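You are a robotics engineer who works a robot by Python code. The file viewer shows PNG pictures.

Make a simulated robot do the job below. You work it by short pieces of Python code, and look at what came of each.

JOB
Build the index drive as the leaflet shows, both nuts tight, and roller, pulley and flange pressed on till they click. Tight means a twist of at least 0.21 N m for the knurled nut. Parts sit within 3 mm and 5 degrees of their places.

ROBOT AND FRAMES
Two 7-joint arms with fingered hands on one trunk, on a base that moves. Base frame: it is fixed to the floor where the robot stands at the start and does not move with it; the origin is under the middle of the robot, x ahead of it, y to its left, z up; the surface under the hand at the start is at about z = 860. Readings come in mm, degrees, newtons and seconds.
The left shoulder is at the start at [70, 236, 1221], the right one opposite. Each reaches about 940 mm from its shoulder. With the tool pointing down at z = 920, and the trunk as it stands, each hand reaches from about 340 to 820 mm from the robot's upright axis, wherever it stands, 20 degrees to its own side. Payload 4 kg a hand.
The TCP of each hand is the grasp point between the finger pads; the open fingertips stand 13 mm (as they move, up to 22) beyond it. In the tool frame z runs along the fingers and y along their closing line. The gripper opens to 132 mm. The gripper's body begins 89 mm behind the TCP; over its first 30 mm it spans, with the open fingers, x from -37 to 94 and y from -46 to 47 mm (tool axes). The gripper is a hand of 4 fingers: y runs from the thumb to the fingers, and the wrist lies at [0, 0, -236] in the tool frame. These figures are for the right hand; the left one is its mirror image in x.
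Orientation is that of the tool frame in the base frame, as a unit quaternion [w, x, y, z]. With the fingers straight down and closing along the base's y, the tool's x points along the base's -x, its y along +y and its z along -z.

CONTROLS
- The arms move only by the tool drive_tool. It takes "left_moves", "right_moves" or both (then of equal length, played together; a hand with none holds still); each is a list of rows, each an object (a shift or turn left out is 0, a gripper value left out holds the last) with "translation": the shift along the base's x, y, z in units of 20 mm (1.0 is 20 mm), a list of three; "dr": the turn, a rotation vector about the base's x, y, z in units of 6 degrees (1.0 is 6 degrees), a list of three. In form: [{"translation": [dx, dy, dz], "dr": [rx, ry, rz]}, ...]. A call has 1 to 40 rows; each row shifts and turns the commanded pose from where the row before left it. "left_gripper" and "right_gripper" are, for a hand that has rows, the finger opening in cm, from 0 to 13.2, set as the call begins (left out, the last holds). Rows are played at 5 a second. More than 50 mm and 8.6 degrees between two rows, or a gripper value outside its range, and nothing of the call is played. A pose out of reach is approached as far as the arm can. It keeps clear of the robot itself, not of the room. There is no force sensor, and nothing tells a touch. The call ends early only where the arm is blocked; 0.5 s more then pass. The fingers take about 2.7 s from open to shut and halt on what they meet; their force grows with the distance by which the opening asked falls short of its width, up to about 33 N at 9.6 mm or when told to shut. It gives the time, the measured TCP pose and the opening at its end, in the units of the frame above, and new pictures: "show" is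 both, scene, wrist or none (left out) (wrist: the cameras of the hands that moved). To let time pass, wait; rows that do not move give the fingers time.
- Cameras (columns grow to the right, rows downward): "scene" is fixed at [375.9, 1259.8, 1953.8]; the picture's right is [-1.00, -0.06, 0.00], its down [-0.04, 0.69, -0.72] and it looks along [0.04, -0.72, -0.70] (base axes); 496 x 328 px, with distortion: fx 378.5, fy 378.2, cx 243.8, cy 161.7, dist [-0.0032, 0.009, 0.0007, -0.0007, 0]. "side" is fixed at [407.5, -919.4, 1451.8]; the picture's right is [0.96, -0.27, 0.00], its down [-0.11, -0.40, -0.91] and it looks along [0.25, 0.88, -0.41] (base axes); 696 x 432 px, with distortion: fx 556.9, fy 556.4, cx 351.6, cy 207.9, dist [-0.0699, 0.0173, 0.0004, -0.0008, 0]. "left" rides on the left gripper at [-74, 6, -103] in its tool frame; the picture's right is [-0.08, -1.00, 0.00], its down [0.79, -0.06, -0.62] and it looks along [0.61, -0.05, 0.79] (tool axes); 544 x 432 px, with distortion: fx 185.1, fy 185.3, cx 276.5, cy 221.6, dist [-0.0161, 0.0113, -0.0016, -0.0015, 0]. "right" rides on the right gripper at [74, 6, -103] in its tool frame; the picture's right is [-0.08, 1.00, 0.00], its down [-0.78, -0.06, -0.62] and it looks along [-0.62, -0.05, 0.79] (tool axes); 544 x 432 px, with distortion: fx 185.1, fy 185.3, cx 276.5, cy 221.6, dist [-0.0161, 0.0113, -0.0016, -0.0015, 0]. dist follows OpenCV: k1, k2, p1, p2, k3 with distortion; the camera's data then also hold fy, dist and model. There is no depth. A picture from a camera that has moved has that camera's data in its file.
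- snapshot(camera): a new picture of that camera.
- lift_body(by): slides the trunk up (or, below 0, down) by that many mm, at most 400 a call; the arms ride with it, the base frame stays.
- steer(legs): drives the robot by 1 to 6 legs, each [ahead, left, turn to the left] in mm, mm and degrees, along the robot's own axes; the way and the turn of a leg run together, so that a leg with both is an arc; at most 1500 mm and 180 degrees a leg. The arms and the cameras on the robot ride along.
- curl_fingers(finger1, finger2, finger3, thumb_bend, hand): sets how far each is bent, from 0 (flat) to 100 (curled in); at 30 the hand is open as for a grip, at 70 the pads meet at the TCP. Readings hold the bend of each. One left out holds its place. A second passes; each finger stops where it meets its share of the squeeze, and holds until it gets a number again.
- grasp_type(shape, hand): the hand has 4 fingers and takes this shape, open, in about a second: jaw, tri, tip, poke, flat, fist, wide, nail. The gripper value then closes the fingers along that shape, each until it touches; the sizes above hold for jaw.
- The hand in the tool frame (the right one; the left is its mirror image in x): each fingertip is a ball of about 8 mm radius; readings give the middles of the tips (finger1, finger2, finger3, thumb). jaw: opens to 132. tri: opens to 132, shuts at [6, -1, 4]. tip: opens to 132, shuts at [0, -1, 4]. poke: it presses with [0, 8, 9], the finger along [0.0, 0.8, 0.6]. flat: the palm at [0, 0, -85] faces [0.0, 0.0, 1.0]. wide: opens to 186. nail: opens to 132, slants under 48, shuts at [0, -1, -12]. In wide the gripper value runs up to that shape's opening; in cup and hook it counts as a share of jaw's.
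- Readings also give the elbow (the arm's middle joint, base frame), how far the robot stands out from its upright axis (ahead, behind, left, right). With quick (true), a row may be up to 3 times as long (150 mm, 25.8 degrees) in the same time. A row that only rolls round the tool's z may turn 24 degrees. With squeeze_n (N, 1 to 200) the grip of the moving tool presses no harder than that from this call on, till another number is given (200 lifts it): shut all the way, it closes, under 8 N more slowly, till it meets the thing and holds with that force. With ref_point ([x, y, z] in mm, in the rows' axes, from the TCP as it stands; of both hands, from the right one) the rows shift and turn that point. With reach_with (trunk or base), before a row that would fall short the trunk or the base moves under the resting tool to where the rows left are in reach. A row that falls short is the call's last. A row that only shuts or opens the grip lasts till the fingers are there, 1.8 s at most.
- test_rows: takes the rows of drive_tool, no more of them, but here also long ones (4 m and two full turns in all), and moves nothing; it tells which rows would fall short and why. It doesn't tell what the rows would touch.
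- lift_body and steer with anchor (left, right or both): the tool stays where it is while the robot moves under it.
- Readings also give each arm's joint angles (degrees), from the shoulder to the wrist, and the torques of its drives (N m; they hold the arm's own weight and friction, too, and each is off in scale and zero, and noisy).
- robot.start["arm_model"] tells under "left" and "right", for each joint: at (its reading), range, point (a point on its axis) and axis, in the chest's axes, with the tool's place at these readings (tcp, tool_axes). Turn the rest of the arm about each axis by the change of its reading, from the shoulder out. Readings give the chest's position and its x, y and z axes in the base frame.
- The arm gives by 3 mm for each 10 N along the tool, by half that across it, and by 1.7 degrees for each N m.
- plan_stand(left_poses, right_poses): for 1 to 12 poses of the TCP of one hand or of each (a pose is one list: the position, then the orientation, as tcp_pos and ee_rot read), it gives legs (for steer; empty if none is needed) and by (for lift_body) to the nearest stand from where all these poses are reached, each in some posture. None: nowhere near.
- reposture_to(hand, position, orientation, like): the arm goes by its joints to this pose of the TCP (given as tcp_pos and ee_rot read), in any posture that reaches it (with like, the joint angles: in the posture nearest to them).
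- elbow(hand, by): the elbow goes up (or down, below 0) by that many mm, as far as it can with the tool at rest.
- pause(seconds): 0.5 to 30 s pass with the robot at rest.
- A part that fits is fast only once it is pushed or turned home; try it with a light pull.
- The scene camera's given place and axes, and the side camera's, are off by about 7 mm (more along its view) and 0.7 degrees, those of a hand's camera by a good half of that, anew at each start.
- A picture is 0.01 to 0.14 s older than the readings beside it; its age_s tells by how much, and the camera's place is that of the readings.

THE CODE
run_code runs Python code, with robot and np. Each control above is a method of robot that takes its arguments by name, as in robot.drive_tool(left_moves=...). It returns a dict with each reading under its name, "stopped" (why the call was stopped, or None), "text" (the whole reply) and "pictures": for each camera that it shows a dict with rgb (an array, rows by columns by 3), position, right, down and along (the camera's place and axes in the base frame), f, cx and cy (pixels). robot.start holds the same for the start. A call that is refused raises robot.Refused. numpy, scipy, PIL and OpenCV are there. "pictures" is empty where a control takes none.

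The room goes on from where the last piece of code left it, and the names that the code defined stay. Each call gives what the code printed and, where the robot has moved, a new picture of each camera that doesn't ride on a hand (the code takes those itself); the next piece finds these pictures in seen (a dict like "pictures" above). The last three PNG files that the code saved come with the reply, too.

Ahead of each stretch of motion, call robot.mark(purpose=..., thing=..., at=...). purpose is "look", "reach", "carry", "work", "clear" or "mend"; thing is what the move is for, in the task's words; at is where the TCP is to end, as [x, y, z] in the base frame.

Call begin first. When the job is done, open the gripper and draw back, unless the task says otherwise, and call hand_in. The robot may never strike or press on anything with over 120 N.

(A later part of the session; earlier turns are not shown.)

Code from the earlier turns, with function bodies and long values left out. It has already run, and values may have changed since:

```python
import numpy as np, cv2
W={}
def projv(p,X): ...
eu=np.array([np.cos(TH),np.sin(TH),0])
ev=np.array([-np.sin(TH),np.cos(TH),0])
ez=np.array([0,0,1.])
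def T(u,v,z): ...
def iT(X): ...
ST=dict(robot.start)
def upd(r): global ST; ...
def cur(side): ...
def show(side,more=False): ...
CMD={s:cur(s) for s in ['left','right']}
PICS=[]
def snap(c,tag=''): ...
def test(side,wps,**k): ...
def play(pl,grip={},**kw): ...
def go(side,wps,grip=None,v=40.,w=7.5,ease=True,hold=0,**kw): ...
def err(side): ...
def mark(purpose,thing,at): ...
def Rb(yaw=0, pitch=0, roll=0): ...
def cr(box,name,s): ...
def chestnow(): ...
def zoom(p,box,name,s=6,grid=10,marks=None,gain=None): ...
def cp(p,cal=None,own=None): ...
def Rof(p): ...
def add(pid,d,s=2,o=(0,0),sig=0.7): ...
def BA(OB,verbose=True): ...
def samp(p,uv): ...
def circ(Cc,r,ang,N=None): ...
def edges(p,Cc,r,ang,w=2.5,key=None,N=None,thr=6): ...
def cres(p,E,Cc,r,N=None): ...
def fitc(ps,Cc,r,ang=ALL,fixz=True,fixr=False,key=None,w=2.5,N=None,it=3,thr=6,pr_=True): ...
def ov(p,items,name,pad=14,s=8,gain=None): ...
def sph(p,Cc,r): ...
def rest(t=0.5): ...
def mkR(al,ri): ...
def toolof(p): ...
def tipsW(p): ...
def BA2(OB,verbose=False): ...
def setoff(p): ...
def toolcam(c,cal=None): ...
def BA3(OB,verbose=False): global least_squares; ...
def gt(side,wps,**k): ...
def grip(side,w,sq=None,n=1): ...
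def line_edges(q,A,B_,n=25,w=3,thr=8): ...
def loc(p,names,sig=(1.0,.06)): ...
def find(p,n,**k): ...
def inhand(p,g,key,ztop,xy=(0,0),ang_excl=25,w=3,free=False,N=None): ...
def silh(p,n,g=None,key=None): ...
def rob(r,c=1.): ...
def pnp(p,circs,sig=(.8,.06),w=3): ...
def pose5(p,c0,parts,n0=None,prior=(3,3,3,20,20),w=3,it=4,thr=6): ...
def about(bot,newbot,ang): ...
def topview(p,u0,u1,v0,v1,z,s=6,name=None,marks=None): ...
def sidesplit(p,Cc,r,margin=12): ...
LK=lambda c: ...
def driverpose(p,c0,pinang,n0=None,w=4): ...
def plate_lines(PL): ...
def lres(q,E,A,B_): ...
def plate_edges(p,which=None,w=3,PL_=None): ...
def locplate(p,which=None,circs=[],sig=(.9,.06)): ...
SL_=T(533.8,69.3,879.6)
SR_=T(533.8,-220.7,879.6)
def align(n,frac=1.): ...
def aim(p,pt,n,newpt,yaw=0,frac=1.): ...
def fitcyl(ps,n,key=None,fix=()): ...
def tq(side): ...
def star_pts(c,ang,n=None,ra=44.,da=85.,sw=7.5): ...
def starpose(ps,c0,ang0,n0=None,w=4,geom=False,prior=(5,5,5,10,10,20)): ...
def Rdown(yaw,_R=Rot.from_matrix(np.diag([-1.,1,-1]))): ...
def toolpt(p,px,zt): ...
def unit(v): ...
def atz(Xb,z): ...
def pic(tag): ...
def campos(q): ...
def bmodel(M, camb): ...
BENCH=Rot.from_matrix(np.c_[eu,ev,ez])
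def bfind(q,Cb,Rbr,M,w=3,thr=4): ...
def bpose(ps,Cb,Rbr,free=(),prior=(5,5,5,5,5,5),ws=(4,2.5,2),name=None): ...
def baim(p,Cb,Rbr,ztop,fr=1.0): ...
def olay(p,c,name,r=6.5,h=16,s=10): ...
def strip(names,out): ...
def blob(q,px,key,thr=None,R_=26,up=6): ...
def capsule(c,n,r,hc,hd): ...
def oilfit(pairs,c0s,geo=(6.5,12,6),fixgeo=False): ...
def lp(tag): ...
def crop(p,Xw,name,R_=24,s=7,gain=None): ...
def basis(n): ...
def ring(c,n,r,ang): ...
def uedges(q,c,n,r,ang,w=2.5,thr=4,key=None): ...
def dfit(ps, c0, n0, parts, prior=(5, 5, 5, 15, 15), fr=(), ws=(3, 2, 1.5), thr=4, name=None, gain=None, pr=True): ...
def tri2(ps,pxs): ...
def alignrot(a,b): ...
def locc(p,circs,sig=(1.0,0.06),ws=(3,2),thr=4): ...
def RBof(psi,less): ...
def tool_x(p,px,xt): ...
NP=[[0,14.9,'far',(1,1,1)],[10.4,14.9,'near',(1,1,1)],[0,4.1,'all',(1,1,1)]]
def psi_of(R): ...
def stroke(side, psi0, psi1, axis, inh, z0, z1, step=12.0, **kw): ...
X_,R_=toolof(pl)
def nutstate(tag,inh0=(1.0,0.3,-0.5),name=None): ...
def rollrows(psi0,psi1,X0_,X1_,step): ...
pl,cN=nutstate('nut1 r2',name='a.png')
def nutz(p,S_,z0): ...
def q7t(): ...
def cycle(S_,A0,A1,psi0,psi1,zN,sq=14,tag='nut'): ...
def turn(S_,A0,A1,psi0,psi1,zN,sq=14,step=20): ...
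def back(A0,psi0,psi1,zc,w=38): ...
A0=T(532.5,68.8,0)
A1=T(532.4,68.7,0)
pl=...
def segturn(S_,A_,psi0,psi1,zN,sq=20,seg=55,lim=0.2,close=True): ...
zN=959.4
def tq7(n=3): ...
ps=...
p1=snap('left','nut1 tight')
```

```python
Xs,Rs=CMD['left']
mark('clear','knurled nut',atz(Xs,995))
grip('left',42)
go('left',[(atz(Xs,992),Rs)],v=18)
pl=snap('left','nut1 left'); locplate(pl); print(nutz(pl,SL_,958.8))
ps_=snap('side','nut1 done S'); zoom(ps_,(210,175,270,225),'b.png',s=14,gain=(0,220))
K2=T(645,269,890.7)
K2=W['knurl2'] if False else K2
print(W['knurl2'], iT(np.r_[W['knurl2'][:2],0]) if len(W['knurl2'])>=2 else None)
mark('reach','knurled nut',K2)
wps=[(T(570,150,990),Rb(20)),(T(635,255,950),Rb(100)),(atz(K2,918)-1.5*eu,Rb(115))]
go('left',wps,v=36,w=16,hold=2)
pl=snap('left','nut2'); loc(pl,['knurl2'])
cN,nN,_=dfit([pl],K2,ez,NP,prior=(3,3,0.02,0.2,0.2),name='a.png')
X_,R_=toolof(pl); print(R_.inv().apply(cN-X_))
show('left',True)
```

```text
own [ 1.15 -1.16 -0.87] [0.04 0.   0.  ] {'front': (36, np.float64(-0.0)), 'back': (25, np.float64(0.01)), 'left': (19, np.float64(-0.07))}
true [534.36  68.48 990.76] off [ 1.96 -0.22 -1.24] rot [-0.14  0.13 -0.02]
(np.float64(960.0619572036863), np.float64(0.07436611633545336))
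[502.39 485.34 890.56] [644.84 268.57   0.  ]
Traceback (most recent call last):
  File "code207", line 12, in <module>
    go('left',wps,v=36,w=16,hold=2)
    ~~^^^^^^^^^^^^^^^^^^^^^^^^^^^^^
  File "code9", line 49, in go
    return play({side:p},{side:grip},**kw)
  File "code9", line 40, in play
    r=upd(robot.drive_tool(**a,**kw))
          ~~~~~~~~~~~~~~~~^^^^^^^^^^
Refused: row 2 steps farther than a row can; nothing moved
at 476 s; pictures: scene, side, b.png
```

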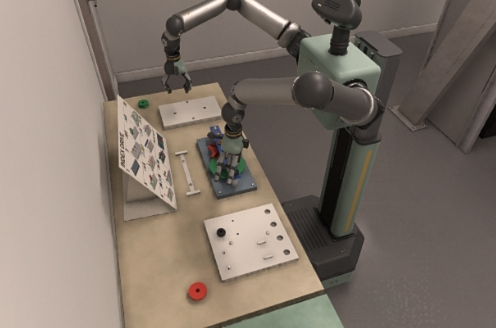

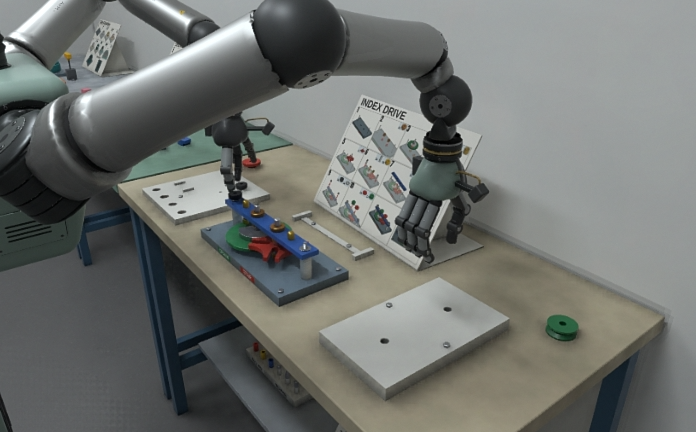

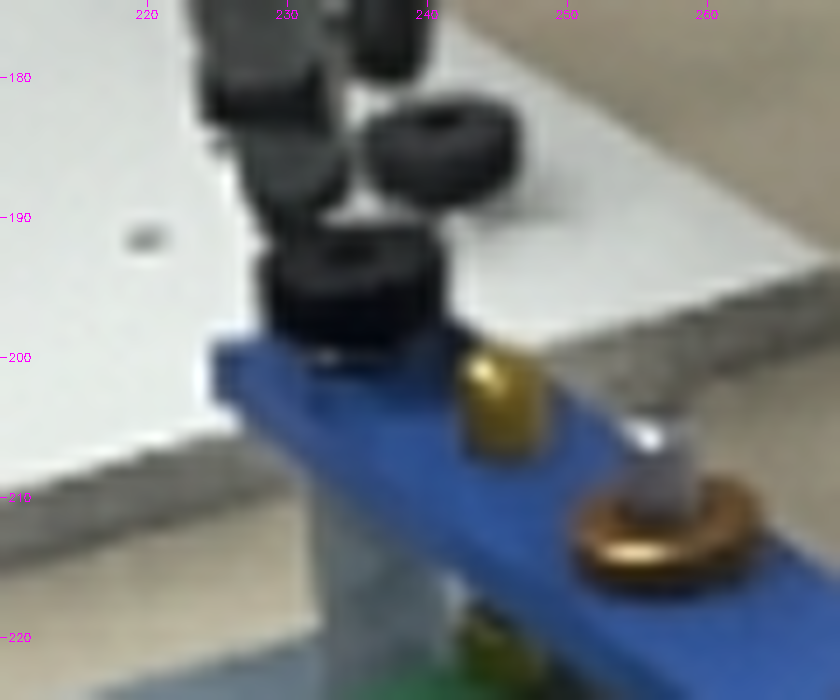

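```python
K2=T(644.85,268.6,890.7)
wps=[(T(570,150,990),Rb(0)),(T(637,255,950),Rb(52)),(atz(K2,918)-1.5*eu,Rb(62))]
go('left',wps,v=36,w=8.2,hold=2)
pl=snap('left','nut2'); loc(pl,['knurl2'])
cN,nN,_=dfit([pl],K2,ez,NP,prior=(3,3,0.02,0.2,0.2),name='a.png')
X_,R_=toolof(pl); print(R_.inv().apply(cN-X_))
show('left',True)
```

```text
pnp own [ 0.26 -1.1  -0.1  -0.01  0.    0.  ] med 0.07
true [644.39 269.84 914.81] off [ 1.04  1.24 -3.19] rot [0.09 0.02 0.1 ]
disc [644.97 268.54 890.7 ] n [ 0. -0.  1.] tilt 0.1 [32, 23, 60] med 0.01 sd [0.05 0.05 0.02 0.2  0.21] [(0, 14.9), (10.4, 14.9), (0, 4.1)]
[ 0.91 -1.14 24.1 ]
left uvz [644.28 271.22 915.  ] rot [62.11  0.15  0.17] w 40.7 q [112.8, 38.9, -128.3, 83.7, -68.4, 19.8, -75.5] t 479.7
  tips [[-22.9, 101.7, -11.9], [0.3, 29.1, 5.7], [23.6, 101.1, -9.9], [-0.1, -30.2, 3.3]] bend [2.0, 57.0, 2.0, 58.0] tq [20.62, -3.16, 7.55, -2.77, -0.08, -0.13, 0.05]
at 480 s; pictures: scene, side, a.png
```

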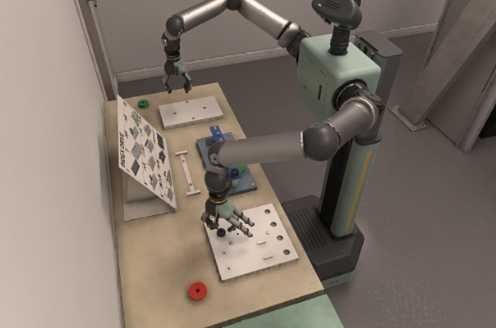

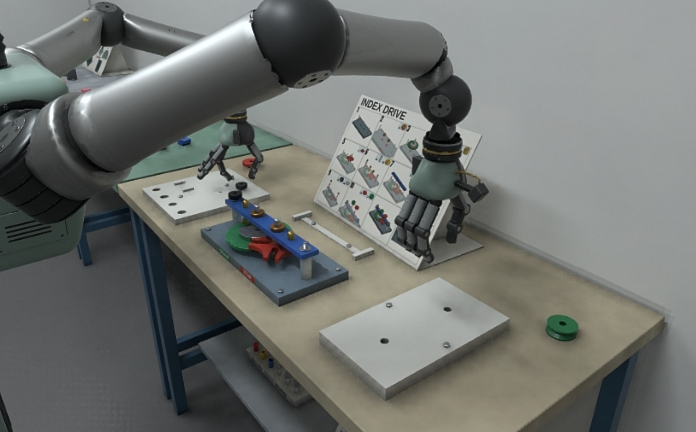

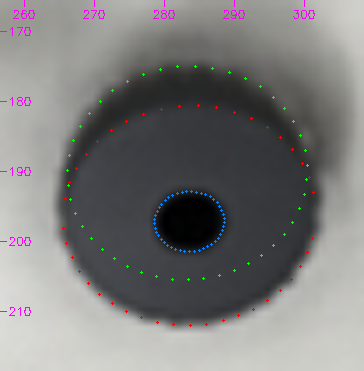

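```python
Xs,Rs=CMD['left']
dd=R_.apply(R_.inv().apply(cN-X_)-np.array([-0.3,-0.3,-0.6]))
go('left',[(Xs+dd,Rs)],v=12,hold=1)
pl=snap('left','nut2 at'); loc(pl,['knurl2'])
cN,nN,_=dfit([pl],K2,ez,NP,prior=(3,3,0.02,0.2,0.2))
X_,R_=toolof(pl); d=R_.inv().apply(cN-X_); print(d)
zoom(pl,(220,160,350,270),'a.png',s=6)
```

```text
pnp own [-0.01 -2.24  0.89 -0.02  0.    0.  ] med 0.16
true [644.39 267.19 890.46] off [ 0.87  0.01 -2.84] rot [0.16 0.1  0.1 ]
disc [644.94 268.5  890.7 ] n [ 0. -0.  1.] tilt 0.1 [32, 24, 60] med 0.02 sd [0.04 0.05 0.02 0.22 0.21] [(0, 14.9), (10.4, 14.9), (0, 4.1)]
[-1.41  0.12 -0.24]
at 481 s; pictures: scene, side, a.png
```

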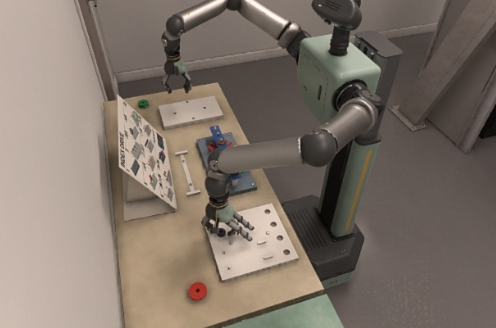

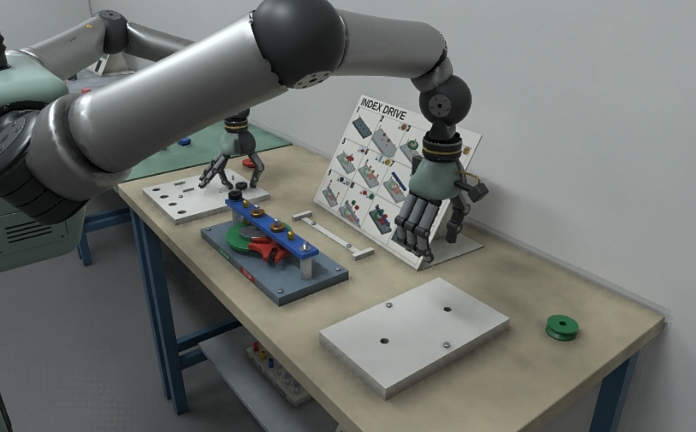

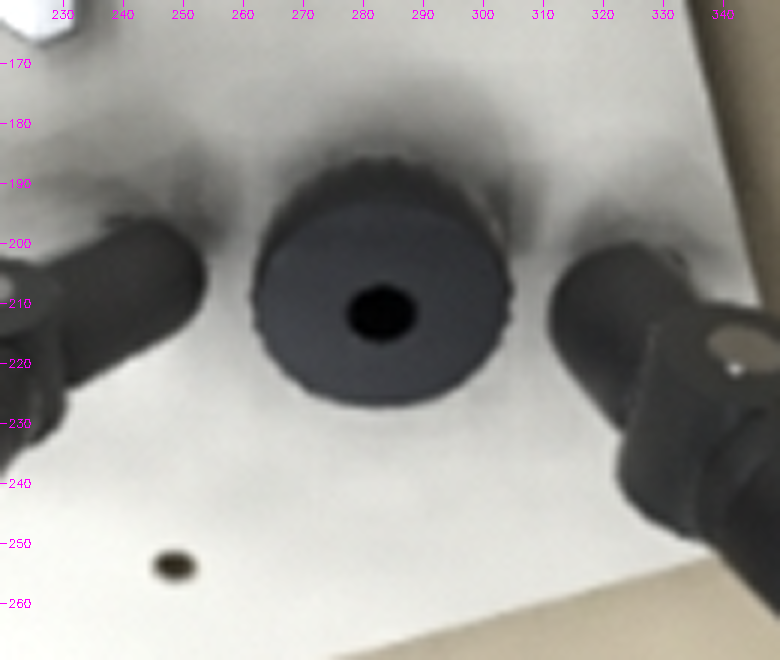

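```python
Xs,Rs=CMD['left']
go('left',[(Xs+R_.apply([-0.9,0,0]),Rs)],v=3)
Xs,Rs=CMD['left']
grip('left',0,14); rest(0.5)
mark('carry','knurled nut',atz(SR_,963))
Rp=Rb(215)
inh=np.array([-0.3,0.4,-0.4])
Hh=atz(SR_,974)-Rp.apply(inh)-1.3*eu+0.2*ev+1.2*ez
wps=[(Xs+30*ez,Rs),(T(625,200,990),Rb(85)),(T(580,0,1005),Rb(145)),(T(540,-195,1003),Rb(208)),(Hh,Rp)]
go('left',wps,v=34,w=8.2,hold=2)
pl=snap('left','nut2 hover'); locplate(pl)
X_,R_=toolof(pl)
cN,nN,_=dfit([pl],X_+R_.apply(inh),ez,NP,prior=(3,3,0.05,5,5),thr=2); print(R_.inv().apply(cN-X_),R_.inv().apply(nN))
print(iT(cN-14.8*nN))
show('left',True)
ov(pl,[(SR_+75*ez,4),(atz(SR_,943.9),10.9),(cN,14.9,nN),(cN-10.4*nN,14.9,nN),(cN,4.1,nN)],'a.png',s=9,gain=(0,160))
```

```text
own [-0.35 -0.66 -0.16] [ 0.01 -0.01 -0.01] {'front': (70, np.float64(-0.01)), 'back': (30, np.float64(-0.02)), 'left': (13, np.float64(0.0)), 'right': (32, np.float64(-0.01))}
true [ 532.3  -220.7   972.47] off [-0.22 -0.7  -2.33] rot [ 0.28 -0.09  0.02]
disc [ 532.82 -220.88  972.85] n [ 0.01 -0.03  1.  ] tilt 1.8 [29, 23, 60] med 0.02 sd [0.06 0.06 0.06 0.7  0.62] [(0, 14.9), (10.4, 14.9), (0, 4.1)]
[ 0.33  0.45 -0.38] [-0.    0.03 -1.  ]
[ 532.65 -220.44  958.06]
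left uvz [ 533.17 -218.4   973.5 ] rot [-145.04    0.06    0.36] w 26.3 q [114.6, -17.9, -110.5, 71.5, -70.5, 30.7, 125.1] t 488.4
  tips [[-23.0, 78.9, 3.1], [-0.2, 20.8, 5.7], [22.4, 77.6, 3.8], [0.4, -21.9, 3.5]] bend [27.0, 62.0, 26.0, 62.0] tq [18.43, 6.35, 7.09, -4.13, 0.01, -0.09, 0.09]
at 488 s; pictures: scene, side, a.png
```

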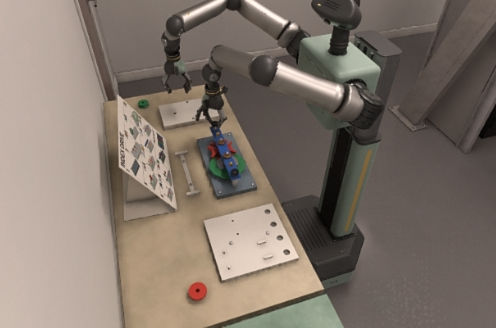

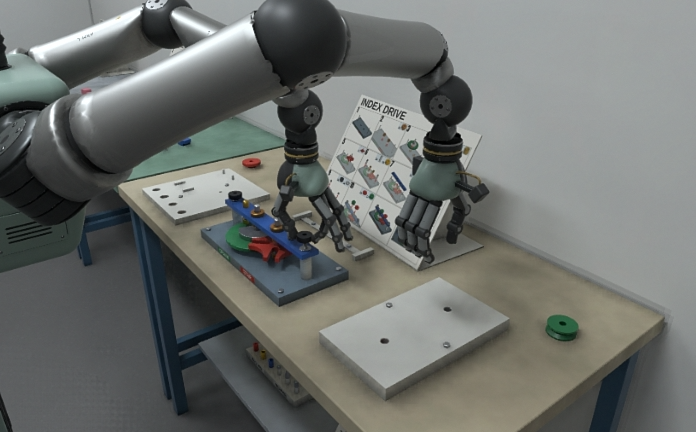

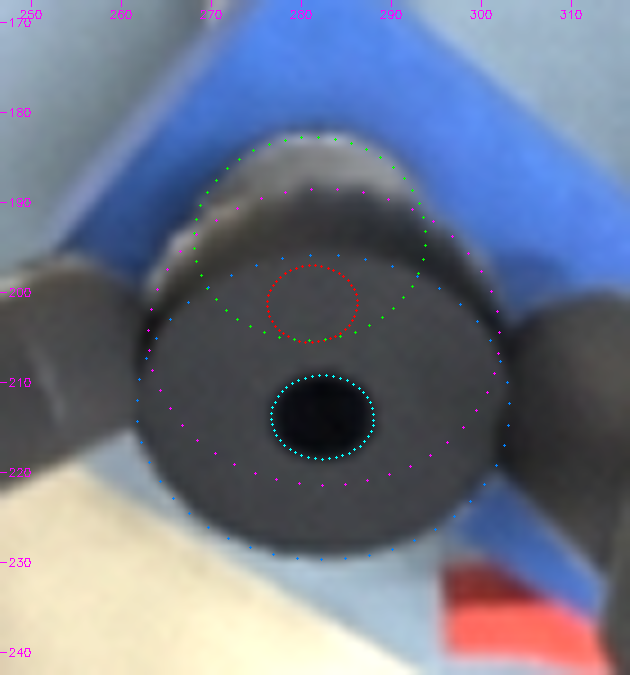

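```python
Xs,Rs=CMD['left']
go('left',[(Xs+0.8*eu-0.3*ev-2.3*ez,Rs)],v=2.5,hold=1)
pl=snap('left','nut2 hover2'); locplate(pl)
X_,R_=toolof(pl)
cN,nN,_=dfit([pl],X_+R_.apply([0.3,0.4,-0.4]),ez,NP,prior=(3,3,0.05,5,5),thr=2); print(R_.inv().apply(cN-X_))
print(iT(cN-14.8*nN))
```

```text
own [ 0.33 -0.21 -0.67] [ 0.01 -0.02 -0.03] {'front': (70, np.float64(-0.0)), 'back': (32, np.float64(-0.05)), 'left': (13, np.float64(-0.06)), 'right': (32, np.float64(0.05))}
true [ 533.67 -221.03  969.78] off [ 0.35 -0.73 -2.72] rot [ 0.27  0.07 -0.05]
disc [ 534.17 -221.21  970.16] n [ 0.02 -0.03  1.  ] tilt 1.8 [30, 23, 60] med 0.04 sd [0.06 0.06 0.06 0.72 0.64] [(0, 14.9), (10.4, 14.9), (0, 4.1)]
[ 0.31  0.43 -0.38]
[ 533.94 -220.79  955.37]
at 489 s; pictures: scene, side
```

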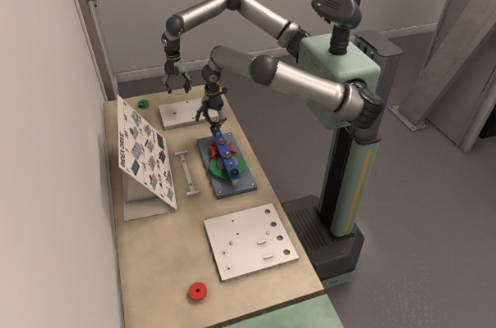

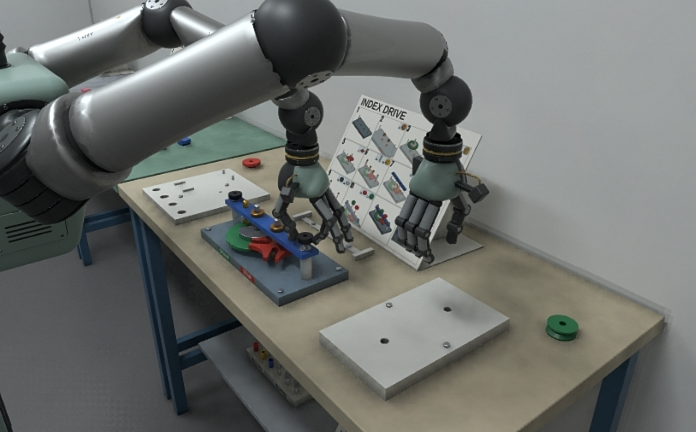

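```python
Xs,Rs=CMD['left']
go('left',[(atz(Xs-0.2*eu,961.4),Rs)],v=3,hold=1)
pl=snap('left','nut2 on'); locplate(pl); print(nutz(pl,SR_,963.3))
X_,R_=toolof(pl)
cN,nN,_=dfit([pl],X_+R_.apply([0.3,0.4,-0.8]),ez,NP,prior=(3,3,0.05,5,5),thr=2); print(R_.inv().apply(cN-X_))
show('left',True)
```

```text
own [-1.06 -0.04 -0.33] [ 0.02 -0.   -0.02] {'front': (70, np.float64(0.07)), 'back': (32, np.float64(-0.05)), 'left': (14, np.float64(-0.05)), 'right': (32, np.float64(0.04))}
true [ 533.8  -220.95  962.11] off [ 0.68 -0.65  0.71] rot [ 0.18 -0.09  0.1 ]
(np.float64(964.036172330298), np.float64(0.013619987879974356))
disc [ 534.46 -220.04  962.9 ] n [0.   0.02 1.  ] tilt 1.4 [28, 23, 60] med 0.25 sd [0.08 0.07 0.05 0.7  0.72] [(0, 14.9), (10.4, 14.9), (0, 4.1)]
[ 1.07 -0.37 -0.78]
left uvz [ 533.82 -220.59  962.1 ] rot [-145.04    0.01    0.26] w 26.9 q [113.6, -18.3, -111.9, 71.2, -68.9, 30.3, 125.6] t 490.7
  tips [[-23.0, 78.9, 3.1], [-0.1, 19.9, 5.4], [22.4, 77.6, 3.8], [-0.3, -22.7, 2.9]] bend [27.0, 63.0, 26.0, 62.0] tq [14.82, 4.71, 4.59, -3.75, 0.16, -0.51, 0.03]
at 491 s; pictures: scene, side
```

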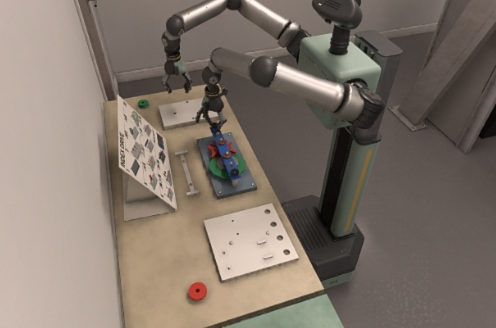

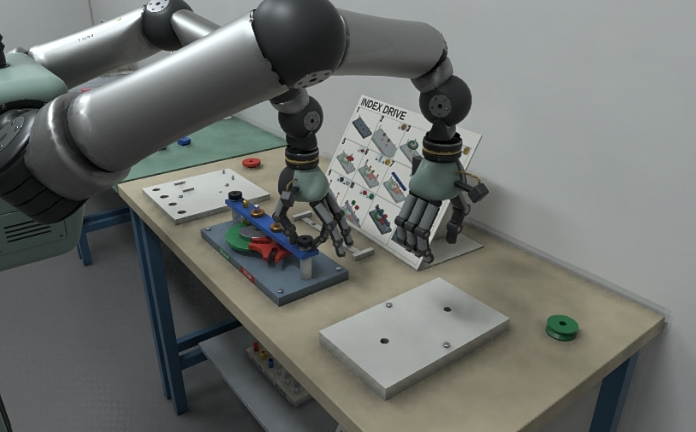

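```python
mark('work','knurled nut',atz(SR_,962))
Xs,Rs=CMD['left']
B0_=T(533.2,-220.3,0); B1_=T(532.6,-220.6,0)
play({'left':rollrows(215,32,Xs,atz(B1_,Xs[2]-0.4),16)})
p1=snap('left','nut2 e1'); locplate(p1); print('END',nutz(p1,SR_,963.3)); show('left',True)
back(B0_,255,32,964.0)
pl=snap('left','nut2 r1'); locplate(pl); zN=nutz(pl,SR_,963.3)[0]; print('START',zN); show('left',True)
zoom(pl,(240,170,330,250),'a.png',s=8,gain=(0,160))
```

```text
own [-0.98 -0.89 -0.48] [-0.01  0.01 -0.  ] {'front': (24, np.float64(-0.03)), 'back': (23, np.float64(0.02)), 'right': (16, np.float64(-0.03))}
true [ 534.7  -221.14  961.71] off [ 2.1  -0.54  0.71] rot [ 0.02 -0.1   0.08]
END (np.float64(963.8802258983288), np.float64(0.21447335931786948))
left uvz [ 534.27 -219.15  962.2 ] rot [32.09 -0.05  0.15] w 27.8 q [120.8, -20.0, -121.2, 75.5, -54.6, 37.6, -48.7] t 493.7
  tips [[-23.0, 78.9, 3.1], [-0.3, 21.0, 5.2], [22.4, 77.6, 3.8], [0.4, -22.4, 3.0]] bend [27.0, 62.0, 26.0, 62.0] tq [16.03, 7.09, 4.3, -5.04, 0.0, -0.79, 0.1]
own [-0.28 -0.4  -0.1 ] [ 0.04  0.   -0.01] {'front': (41, np.float64(0.08)), 'back': (47, np.float64(-0.07)), 'left': (21, np.float64(-0.09)), 'right': (32, np.float64(0.0))}
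true [ 534.86 -221.4   961.71] off [ 1.66 -1.1  -2.29] rot [0.19 0.17 0.43]
START 963.3466960183199
left uvz [ 534.14 -221.14  961.7 ] rot [-104.75    0.25    0.07] w 38.2 q [109.1, -17.5, -105.7, 68.3, -76.7, 24.7, 161.2] t 497.9
  tips [[-23.9, 102.0, -12.4], [-0.7, 26.1, 4.2], [23.4, 99.8, -9.9], [-0.5, -27.8, 3.5]] bend [2.0, 59.0, 3.0, 58.0] tq [18.41, 4.42, 7.13, -3.79, -0.06, -0.05, 0.02]
at 498 s; pictures: scene, side, a.png
```

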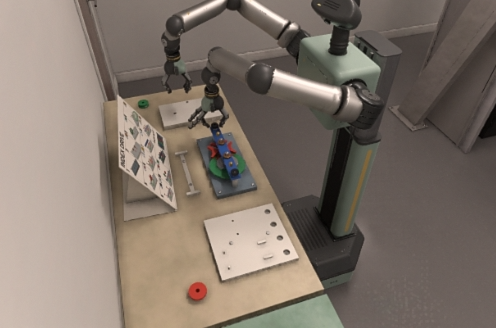

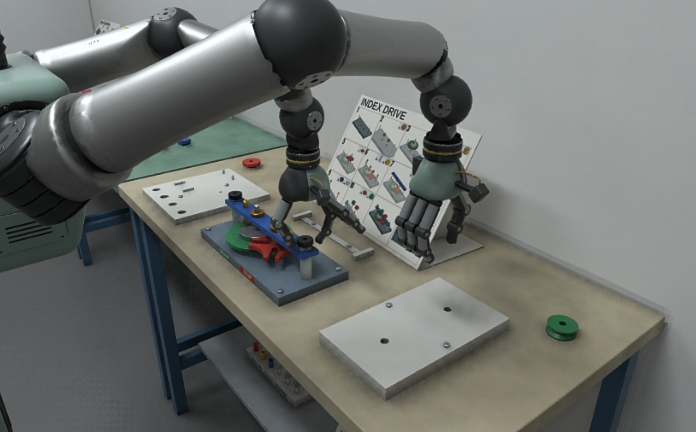

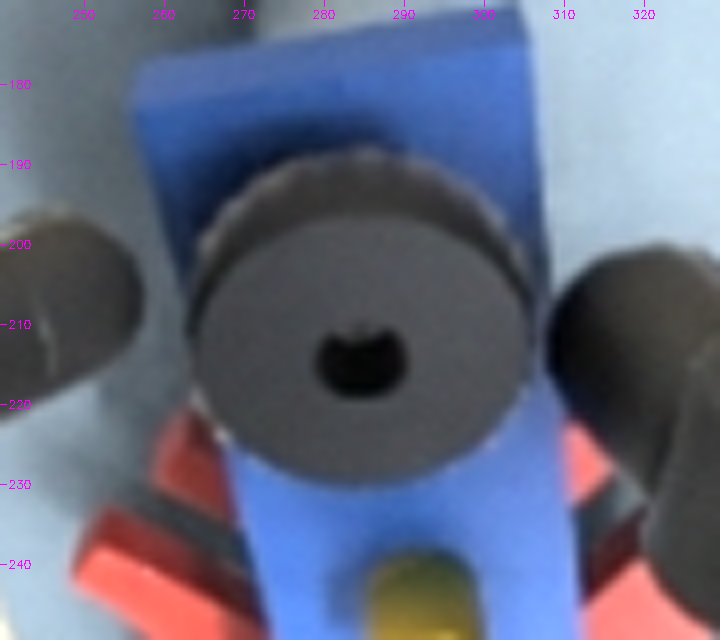

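```python
B0_=T(532.4,-219.8,0); B1_=T(532.0,-220.2,0)
for i in range(4):
    t_=turn(SR_,B0_,B1_,255,32,zN)
    p1=snap('left','nut2 e'); locplate(p1); print('END',nutz(p1,SR_,zN-0.3),t_, ST.get('time'))
    if abs(t_[6]-0.065)>0.17: break
    back(B0_,255,32,zN+0.2)
    pl=snap('left','nut2 r'); locplate(pl); zN=nutz(pl,SR_,zN-0.7)[0]; print('START',zN,tq('left'))
show('left',True)
zoom(pl,(240,170,330,250),'a.png',s=8,gain=(0,160))
```

```text
own [-0.16 -0.12 -1.  ] [0.   0.   0.01] {'front': (23, np.float64(-0.08)), 'back': (23, np.float64(0.05)), 'right': (16, np.float64(0.01))}
true [ 534.05 -220.78  961.26] off [ 2.05 -0.58 -2.12] rot [0.19 0.1  0.18]
END (np.float64(963.1749284958138), np.float64(0.2618375477198747)) [16.97  7.44  6.39 -4.98  0.63 -0.08  0.09] 502.4
own [-0.67 -1.07  0.12] [ 0.04 -0.    0.01] {'front': (40, np.float64(0.09)), 'back': (46, np.float64(-0.04)), 'left': (20, np.float64(-0.07)), 'right': (32, np.float64(-0.02))}
true [ 534.59 -219.44  960.5 ] off [ 2.19  0.36 -3.05] rot [0.14 0.01 0.17]
START 962.474914760351 [17.59  4.04  7.24 -3.52 -0.04 -0.03  0.14]
own [-0.8  -0.64 -0.3 ] [-0.01 -0.    0.01] {'front': (24, np.float64(0.01)), 'back': (22, np.float64(0.03)), 'right': (16, np.float64(-0.02))}
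true [ 532.29 -221.88  959.87] off [ 0.29 -1.68 -2.63] rot [-0.11  0.27 -0.48]
END (np.float64(962.2754989078742), np.float64(0.21371652205359457)) [18.33  9.04  3.77 -6.04 -0.76 -0.8   0.08] 511.3
own [-0.82 -0.49  1.32] [-0.01  0.01  0.02] {'front': (40, np.float64(0.07)), 'back': (46, np.float64(-0.07)), 'left': (20, np.float64(0.06)), 'right': (32, np.float64(-0.02))}
true [ 534.73 -218.88  959.89] off [ 2.33  0.92 -2.78] rot [0.03 0.28 0.36]
START 961.8114093208626 [17.55  3.6   7.1  -3.29 -0.02 -0.02  0.08]
own [ 0.59 -1.11 -0.21] [0.   0.02 0.02] {'front': (23, np.float64(-0.0)), 'back': (22, np.float64(0.02)), 'right': (17, np.float64(-0.04))}
true [ 533.25 -221.19  959.03] off [ 1.25 -0.99 -2.8 ] rot [ 0.12  0.32 -0.29]
END (np.float64(961.2198807537483), np.float64(0.3886948325907759)) [18.21  9.31  3.27 -5.76 -1.48 -0.5   0.08] 519.9
own [-0.7  -1.17 -0.49] [ 0.04  0.02 -0.03] {'front': (41, np.float64(0.05)), 'back': (46, np.float64(-0.02)), 'left': (19, np.float64(-0.09)), 'right': (32, np.float64(-0.02))}
true [ 535.42 -218.18  958.43] off [ 3.02  1.62 -3.58] rot [0.26 0.04 0.14]
START 961.0666426785034 [18.39  4.9   7.48 -3.15  0.1  -0.15  0.13]
own [-0.45 -0.55  0.19] [-0.01 -0.    0.  ] {'front': (23, np.float64(0.01)), 'back': (22, np.float64(0.01)), 'right': (17, np.float64(0.01))}
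true [ 533.11 -220.9   957.87] off [ 1.11 -0.7  -3.22] rot [-0.5   0.28 -0.14]
END (np.float64(960.6180252042604), np.float64(0.1616062866889243)) [18.2   8.67  2.83 -5.08 -1.42 -0.64  0.03] 528.4
own [ 0.1  -0.86 -0.07] [ 0.04 -0.   -0.02] {'front': (39, np.float64(0.08)), 'back': (46, np.float64(-0.04)), 'left': (20, np.float64(-0.1)), 'right': (32, np.float64(0.01))}
true [ 535.14 -218.46  956.98] off [ 2.74  1.34 -4.28] rot [0.26 0.32 0.39]
START 959.923744148561 [18.82  3.66  7.13 -3.28  0.01 -0.11  0.07]
left uvz [ 534.71 -216.1   958.3 ] rot [-104.59    0.34    0.3 ] w 39.0 q [109.0, -17.1, -106.2, 69.1, -76.0, 24.7, 161.6] t 532.6
  tips [[-23.5, 100.9, -10.0], [0.7, 27.1, 4.7], [23.2, 101.9, -11.7], [-0.5, -29.1, 2.8]] bend [2.0, 59.0, 1.0, 58.0] tq [18.82, 3.66, 7.13, -3.28, 0.01, -0.11, 0.07]
at 533 s; pictures: scene, side, a.png
```

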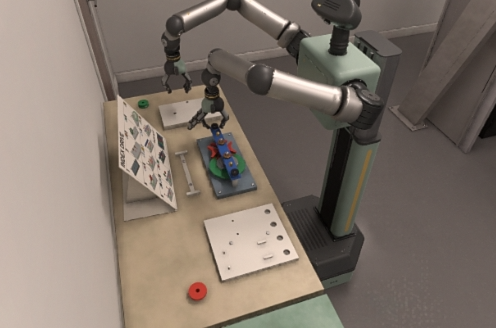

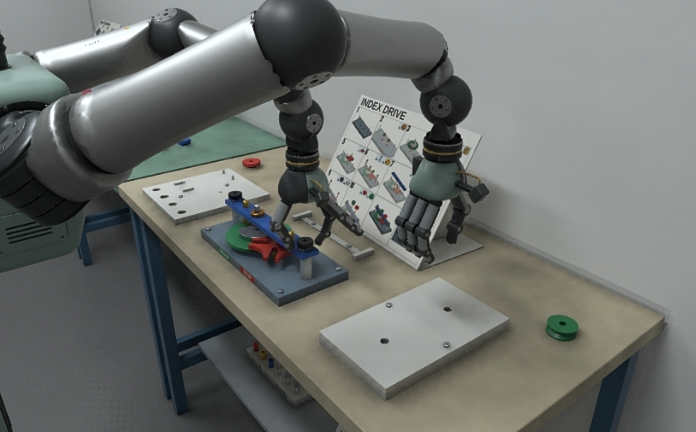

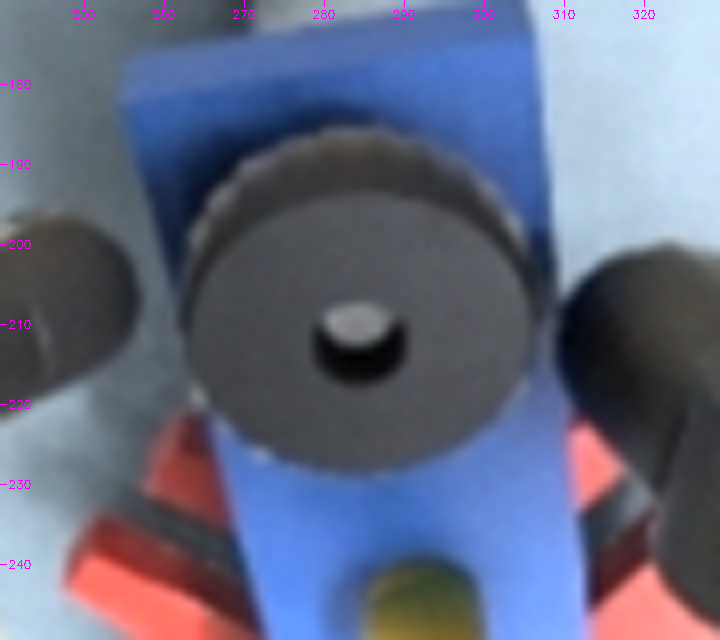

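```python
Xs,Rs=CMD['left']
B0_=T(531.6,-221.3,0); B1_=T(532.6,-220.0,0)
go('left',[(atz(B0_,962.3),Rs)],v=3)
zN=961.3   # commanded height reference
t_=turn(SR_,B0_,B1_,255,32,zN)
p1=snap('left','nut2 e'); locplate(p1); print('END',nutz(p1,SR_,959.8),t_, ST.get('time'))
if abs(t_[6]-0.065)<0.17:
    back(B0_,255,32,961.5)
    pl=snap('left','nut2 r'); locplate(pl); zN=nutz(pl,SR_,959.3)[0]; print('START',zN,tq('left'))
show('left',True)
zoom(pl,(240,170,330,250),'a.png',s=8,gain=(0,160))
```

```text
own [0.63 0.12 0.61] [ 0.01  0.01 -0.03] {'front': (23, np.float64(-0.01)), 'back': (21, np.float64(0.0)), 'right': (18, np.float64(0.01))}
true [ 531.56 -220.89  957.98] off [-1.04 -0.89 -3.34] rot [-0.47  0.38 -0.34]
END (np.float64(960.1568381098731), np.float64(0.03211567279746796)) [18.86 10.3   1.62 -5.55 -1.94 -0.73  0.02] 537.9
own [-0.   -1.69 -0.83] [ 0.06 -0.   -0.01] {'front': (39, np.float64(0.08)), 'back': (46, np.float64(-0.04)), 'left': (22, np.float64(-0.16)), 'right': (32, np.float64(-0.05))}
true [ 534.4  -219.21  957.11] off [ 2.8   2.09 -4.39] rot [0.36 0.1  0.25]
START 959.5381486543215 [18.68  4.31  7.64 -3.89 -0.06  0.01  0.05]
left uvz [ 534.45 -218.15  957.5 ] rot [-104.75    0.26    0.23] w 39.1 q [109.5, -17.4, -107.2, 69.4, -75.0, 25.3, 162.3] t 542.1
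  tips [[-23.0, 97.7, -8.0], [-0.1, 26.5, 5.2], [22.5, 102.5, -11.9], [0.0, -27.8, 3.3]] bend [5.0, 59.0, 0.0, 58.0] tq [18.68, 4.31, 7.64, -3.89, -0.06, 0.01, 0.05]
at 542 s; pictures: scene, side, a.png
```

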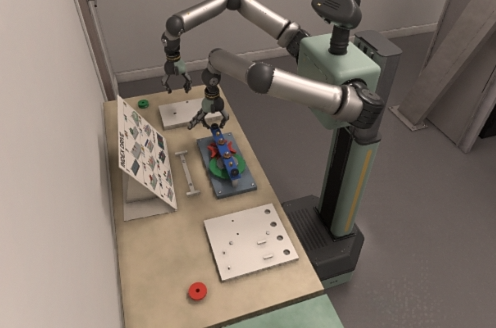

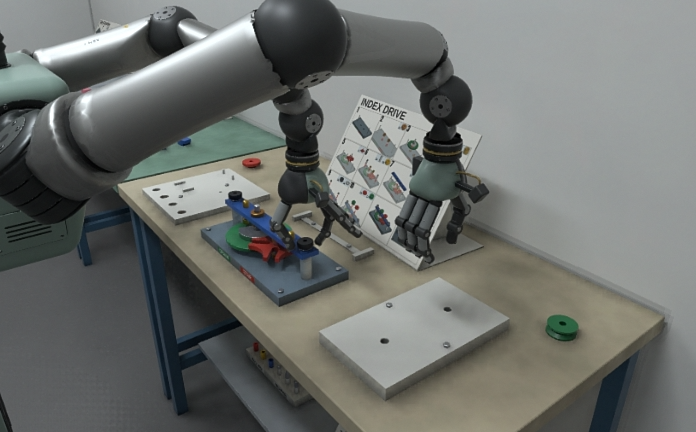

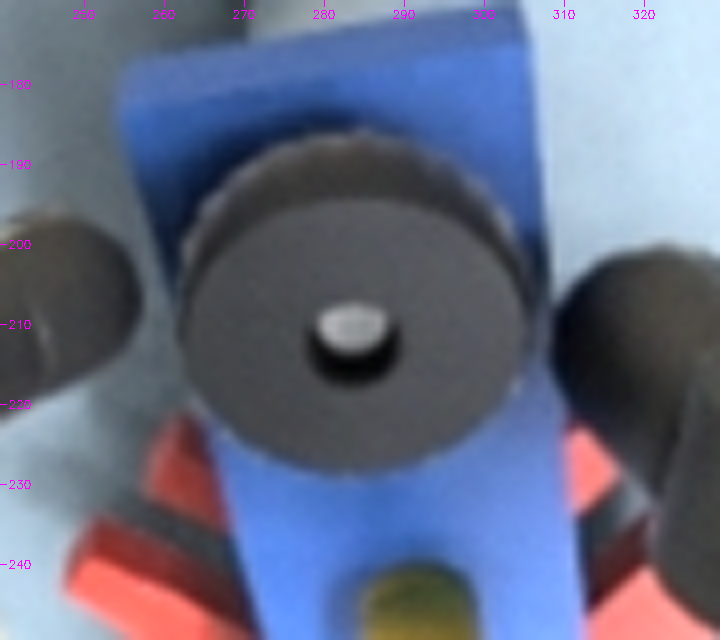

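```python
Xs,Rs=CMD['left']
go('left',[(Xs-0.6*eu-1.3*ev+1.3*ez,Rs)],v=3)
pl=snap('left','nut2 r'); locplate(pl); print(nutz(pl,SR_,959.3))
```

```text
own [ 0.05 -0.11 -0.14] [ 0.01 -0.   -0.  ] {'front': (40, np.float64(-0.0)), 'back': (47, np.float64(0.0)), 'left': (19, np.float64(-0.01)), 'right': (32, np.float64(-0.01))}
true [ 534.32 -220.97  959.06] off [ 3.32  1.63 -3.74] rot [0.26 0.1  0.23]
(np.float64(960.0248419757434), np.float64(0.11829040293766563))
at 543 s; pictures: scene, side
```

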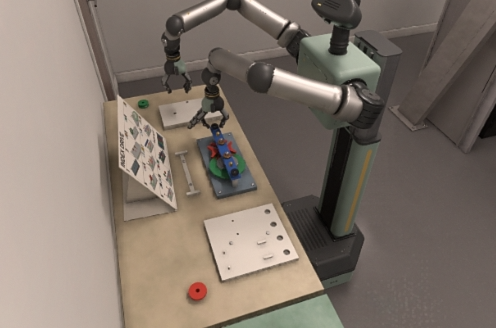

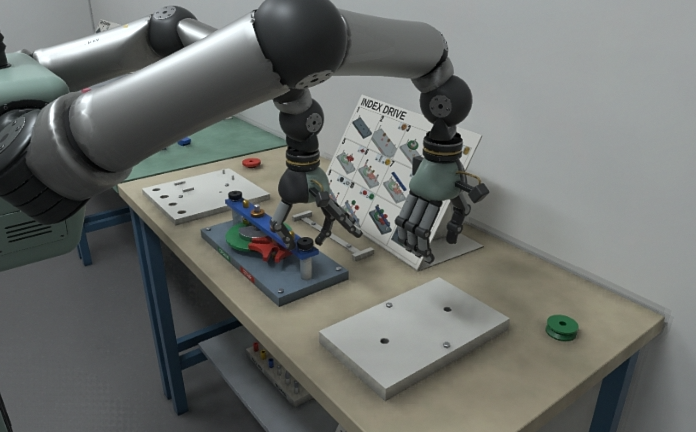

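```python
Xs,Rs=CMD['left']
mark('work','knurled nut',atz(SR_,958.5))
grip('left',0,26)
Xe=T(532.3,-220.6,Xs[2]-1.2)
ps=255
while ps>33:
    pn=max(ps-45,32); f_=(255-pn)/223
    play({'left':rollrows(ps,pn,CMD['left'][0],Xs+(Xe-Xs)*f_,20)})
    ps=pn; t_=tq('left'); print(ps,t_); show('left')
    if 0.065-t_[6]>0.17: break
p1=snap('left','nut2 e'); locplate(p1); print('END',nutz(p1,SR_,959))
zoom(p1,(240,170,330,250),'a.png',s=8,gain=(0,160))
```

```text
210 [17.51  6.34  6.69 -4.   -0.35  0.39  0.12]
left uvz [ 533.19 -220.55  958.9 ] rot [-149.81    0.15    0.05] w 28.3 q [115.4, -18.6, -114.7, 72.7, -64.9, 32.4, 123.3] t 545.1
165 [18.7   8.87  4.44 -5.5  -0.79 -0.23  0.1 ]
left uvz [ 533.15 -220.11  959.  ] rot [165.14   0.    -0.  ] w 27.4 q [121.0, -19.9, -121.7, 76.4, -53.5, 37.5, 85.4] t 546.3
120 [17.37  7.82  4.11 -5.31 -0.97 -0.38  0.01]
left uvz [ 534.44 -219.54  957.1 ] rot [120.17   0.33  -0.25] w 27.4 q [120.9, -19.8, -121.8, 76.1, -53.4, 37.9, 40.0] t 547.4
75 [18.03  7.88  3.58 -4.82 -1.17  0.12 -0.02]
left uvz [ 534.61 -219.39  957.  ] rot [75.25  0.3  -0.34] w 27.4 q [121.1, -19.7, -122.0, 76.3, -53.0, 38.0, -4.6] t 548.6
32 [18.1   8.71  3.2  -4.03 -1.58  0.01 -0.14]
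left uvz [ 534.62 -219.08  957.  ] rot [32.09  0.1  -0.31] w 27.1 q [120.8, -19.3, -121.4, 76.4, -53.8, 37.5, -48.2] t 549.7
own [-0.09 -0.07  0.06] [ 0. -0. -0.] {'front': (23, np.float64(0.0)), 'back': (22, np.float64(-0.0)), 'right': (19, np.float64(-0.0))}
true [ 534.51 -220.36  957.77] off [ 2.21  0.24 -3.83] rot [-0.35  0.41  0.18]
END (np.float64(959.1107464501903), np.float64(0.3052269514352324))
at 550 s; pictures: scene, side, a.png
```

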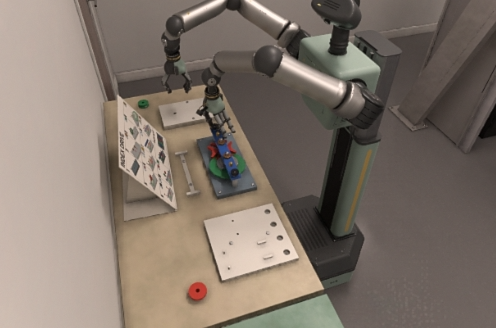

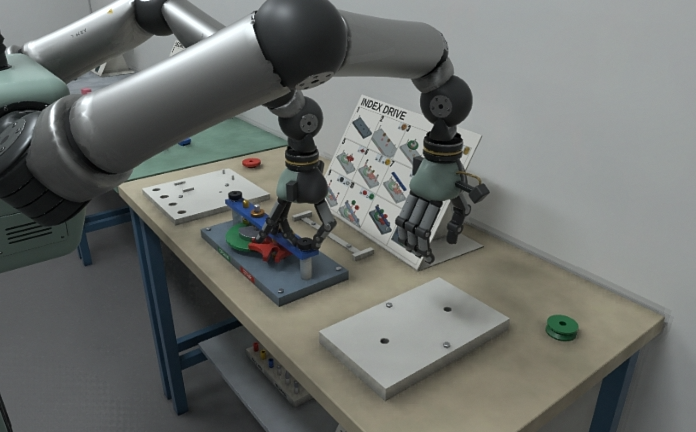

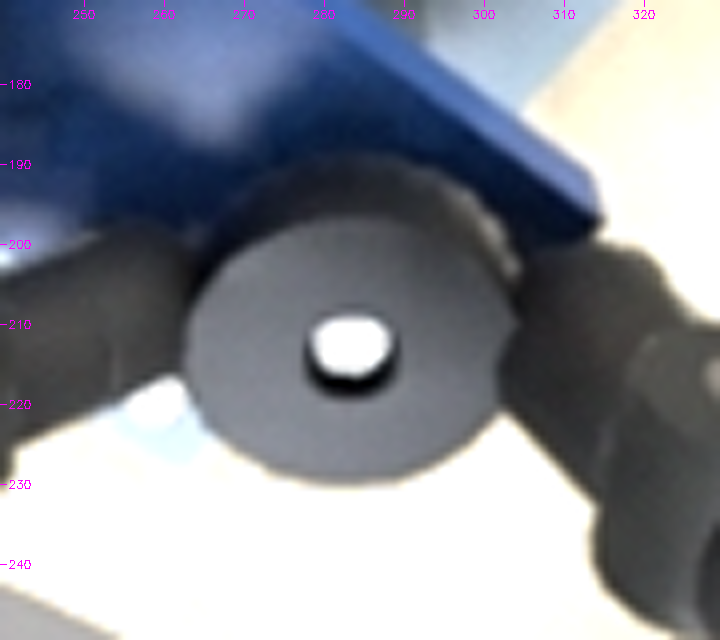

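```python
Bc=T(531.8,-220.8,961.6)
back(Bc,110,32,961.6)
pl=snap('left','nut2 r'); locplate(pl)
X_,R_=toolof(pl); e=atz(SR_,958.4)-X_; print(BENCH.inv().apply(e), tq('left'))
Xs,Rs=CMD['left']
if np.linalg.norm(e[:2])>0.8: go('left',[(Xs+0.8*e,Rs)],v=3)
Xs,Rs=CMD['left']
grip('left',0,30)
print('closed',tq('left'))
ps=110; prev=0
for i in range(4):
    pn=ps-15
    play({'left':[(Xs,Rb(ps-7.5)),(Xs,Rb(pn))]})
    ps=pn; v=tq7(2); print(ps,v,tq('left')); show('left')
    d_=0.065-v.mean()
    if d_>0.34 or (d_>0.29 and d_<prev+0.03): break
    prev=d_
p1=snap('left','nut2 tight'); 
zoom(p1,(240,170,330,250),'a.png',s=8,gain=(0,160))
```

```text
own [ 0.24 -0.1   0.14] [-0.    0.01 -0.  ] {'front': (24, np.float64(-0.01)), 'back': (36, np.float64(0.01)), 'right': (16, np.float64(0.0))}
true [ 534.72 -218.3   958.3 ] off [ 2.92  2.5  -3.3 ] rot [-0.05  0.    0.45]
[-0.92 -2.4   0.1 ] [18.45  4.72  7.08 -3.71 -0.1   0.06  0.05]
closed [18.6   4.88  8.1  -3.73  0.27  0.11  0.19]
95 [-0.16 -0.13] [17.63  4.28  7.43 -3.12  0.09  0.27 -0.13]
left uvz [ 534.45 -218.69  956.7 ] rot [95.67  0.1   0.06] w 27.4 q [111.9, -17.6, -110.0, 71.1, -71.1, 28.1, 5.1] t 556.1
80 [-0.23 -0.22] [17.38  5.2   7.17 -3.82  0.03  0.2  -0.22]
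left uvz [ 534.6  -218.31  956.6 ] rot [81.1  -0.14  0.18] w 27.4 q [114.5, -18.0, -113.2, 72.7, -66.8, 30.8, -6.9] t 557.3
65 [-0.46 -0.4 ] [16.98  4.92  7.46 -3.38  0.45  0.52 -0.4 ]
left uvz [ 534.52 -219.89  956.4 ] rot [66.01  0.16  0.17] w 27.9 q [116.2, -18.8, -115.6, 73.1, -63.7, 33.3, -20.3] t 558.6
at 559 s; pictures: scene, side, a.png
```

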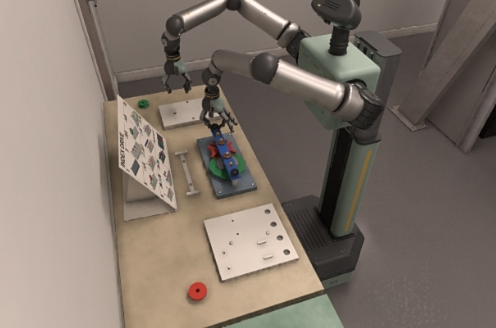

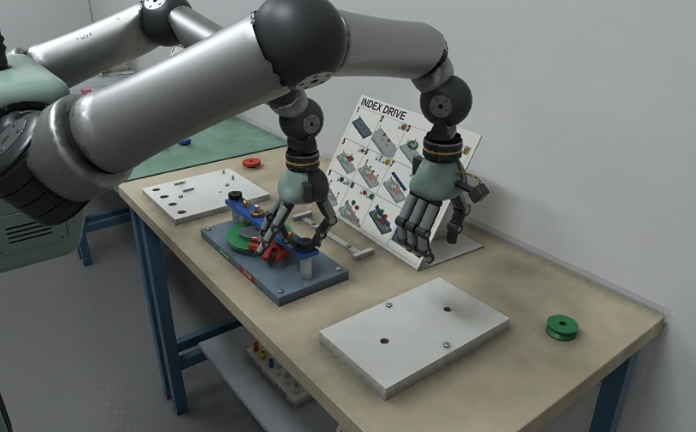

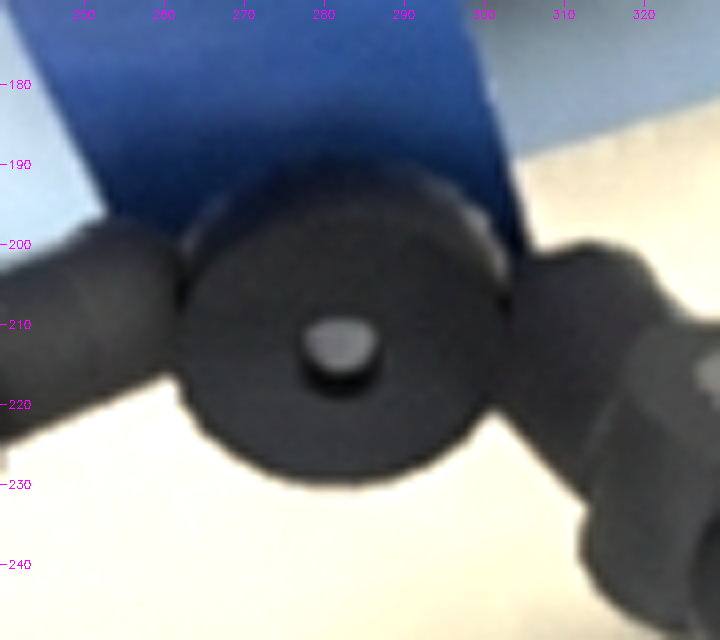

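```python
Xs,Rs=CMD['left']
mark('clear','knurled nut',atz(Xs,1000))
grip('left',44)
go('left',[(atz(Xs,1000),Rs)],v=20)
pl=snap('left','nut2 left'); locplate(pl)
print({k:v for k,v in ST.items() if k not in ('pictures','text','arm_model')}.keys())
print(ST['text'][-1500:])
FL=T(769,448.5,874); PU=T(801.4,-610.8,873)
tags=['spacer1','washerA','oiler2','washerB']
for i,t in enumerate(tags): crop(lp(t),FL,'t%d.png'%i,R_=(60 if i<2 else 30),s=(3 if i<2 else 6))
strip(['t%d.png'%i for i in range(4)],'a.png')
allp=list(PICS.values() if isinstance(PICS,dict) else PICS)
cand=[]
for p in allp:
    if p['cam']=='right':
        q=cp(p); d=PU-campos(q)
        if d@np.array(q['along'])>30:
            px=projv(q,np.array([PU]))[0]
            if 15<px[0]<529 and 15<px[1]<417: cand.append((round(np.linalg.norm(d)),p['id'],p['tag'],px.round()))
print(sorted(cand,key=lambda t:t[0])[:12])
ps_=snap('side','pulley S'); zoom(ps_,(535,305,590,350),'b.png',s=14)
```

```text
own [-0.57 -0.73 -0.21] [-0.01 -0.   -0.01] {'front': (38, np.float64(0.01)), 'back': (26, np.float64(0.04)), 'right': (20, np.float64(-0.04))}
true [ 535.04 -220.86  996.69] off [ 3.97  1.86 -3.31] rot [0.18 0.03 0.34]
dict_keys(['stopped', 'time', 'left_tcp_pos', 'left_ee_rot', 'left_grip_width', 'left_shape', 'left_bend', 'left_fingertips', 'left_joint angles', 'left_joint torques', 'left_elbow', 'right_tcp_pos', 'right_ee_rot', 'right_grip_width', 'right_shape', 'right_bend', 'right_fingertips', 'right_joint angles', 'right_joint torques', 'right_elbow', "left joints allow a turn about the tool's z of", 'trunk travel left (down, up)', 'robot x, y, heading', 'stands out', 'chest position', 'chest axes'])
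time: 561.3
left_tcp_pos: [577.7, -10.4, 997.5]
left_ee_rot: [0.001, -0.686, 0.728, 0.002]
left_grip_width: 45.8
left_shape: tip
left_bend: [0.0, 57.0, 1.0, 56.0]
left_fingertips: [[-23.5, 103.4, -11.9], [-0.6, 29.6, 4.8], [22.8, 101.4, -11.3], [-0.4, -32.0, 2.5]]
left_joint angles: [120.3, -18.3, -113.8, 72.5, -65.8, 37.1, -22.3]
left_joint torques: [17.38, 6.64, 5.52, -5.11, -0.1, 0.0, 0.06]
left_elbow: [355.5, 186.5, 1369.6]
right_tcp_pos: [760.9, -186.5, 1018.8]
right_ee_rot: [0.0, 0.826, -0.563, 0.0]
right_grip_width: 56.2
right_shape: jaw
right_bend: [53.0, 53.0, 54.0, 52.0]
right_fingertips: [[22.8, 35.8, 5.1], [0.4, 35.8, 4.9], [-22.9, 34.8, 4.9], [0.0, -37.5, 3.2]]
right_joint angles: [128.1, 41.0, -137.4, 80.2, -74.9, 30.5, -58.1]
right_joint torques: [18.83, -6.86, 6.37, -4.12, -0.07, -0.03, 0.09]
right_elbow: [509.7, -340.7, 1371.3]
left joints allow a turn about the tool's z of: [30.0, -200.0]
trunk travel left (down, up): [-700.0, 240.0]
robot x, y, heading: [65.7, -34.3, 21.7]
stands out: [666.0, 288.0, 306.0, 533.0]
chest position: [69.9, -37.0, 1219.9]
chest axes: [[0.9293, 0.3694, -0.0039], [-0.3694, 0.9293, 0.0021], [0.0044, -0.0005, 1.0]]
[(414, 7, 'over wheels', array([193., 235.])), (414, 80, 'star pre', array([153., 297.])), (426, 81, 'star lift', array([161., 281.])), (437, 59, 'over star', array([164., 273.])), (437, 79, 'over star2', array([165., 273.])), (629, 86, 'star seated', array([ 23., 332.])), (632, 85, 'star in 4', array([ 30., 325.])), (634, 83, 'star hover 2', array([ 33., 322.])), (634, 84, 'star hover 3', array([ 34., 321.])), (638, 82, 'star hover', array([ 41., 311.])), (642, 88, 'star released', array([ 45., 309.])), (715, 54, 'driver hover', array([ 17., 301.]))]
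at 561 s; pictures: scene, side, a.png, b.png
```

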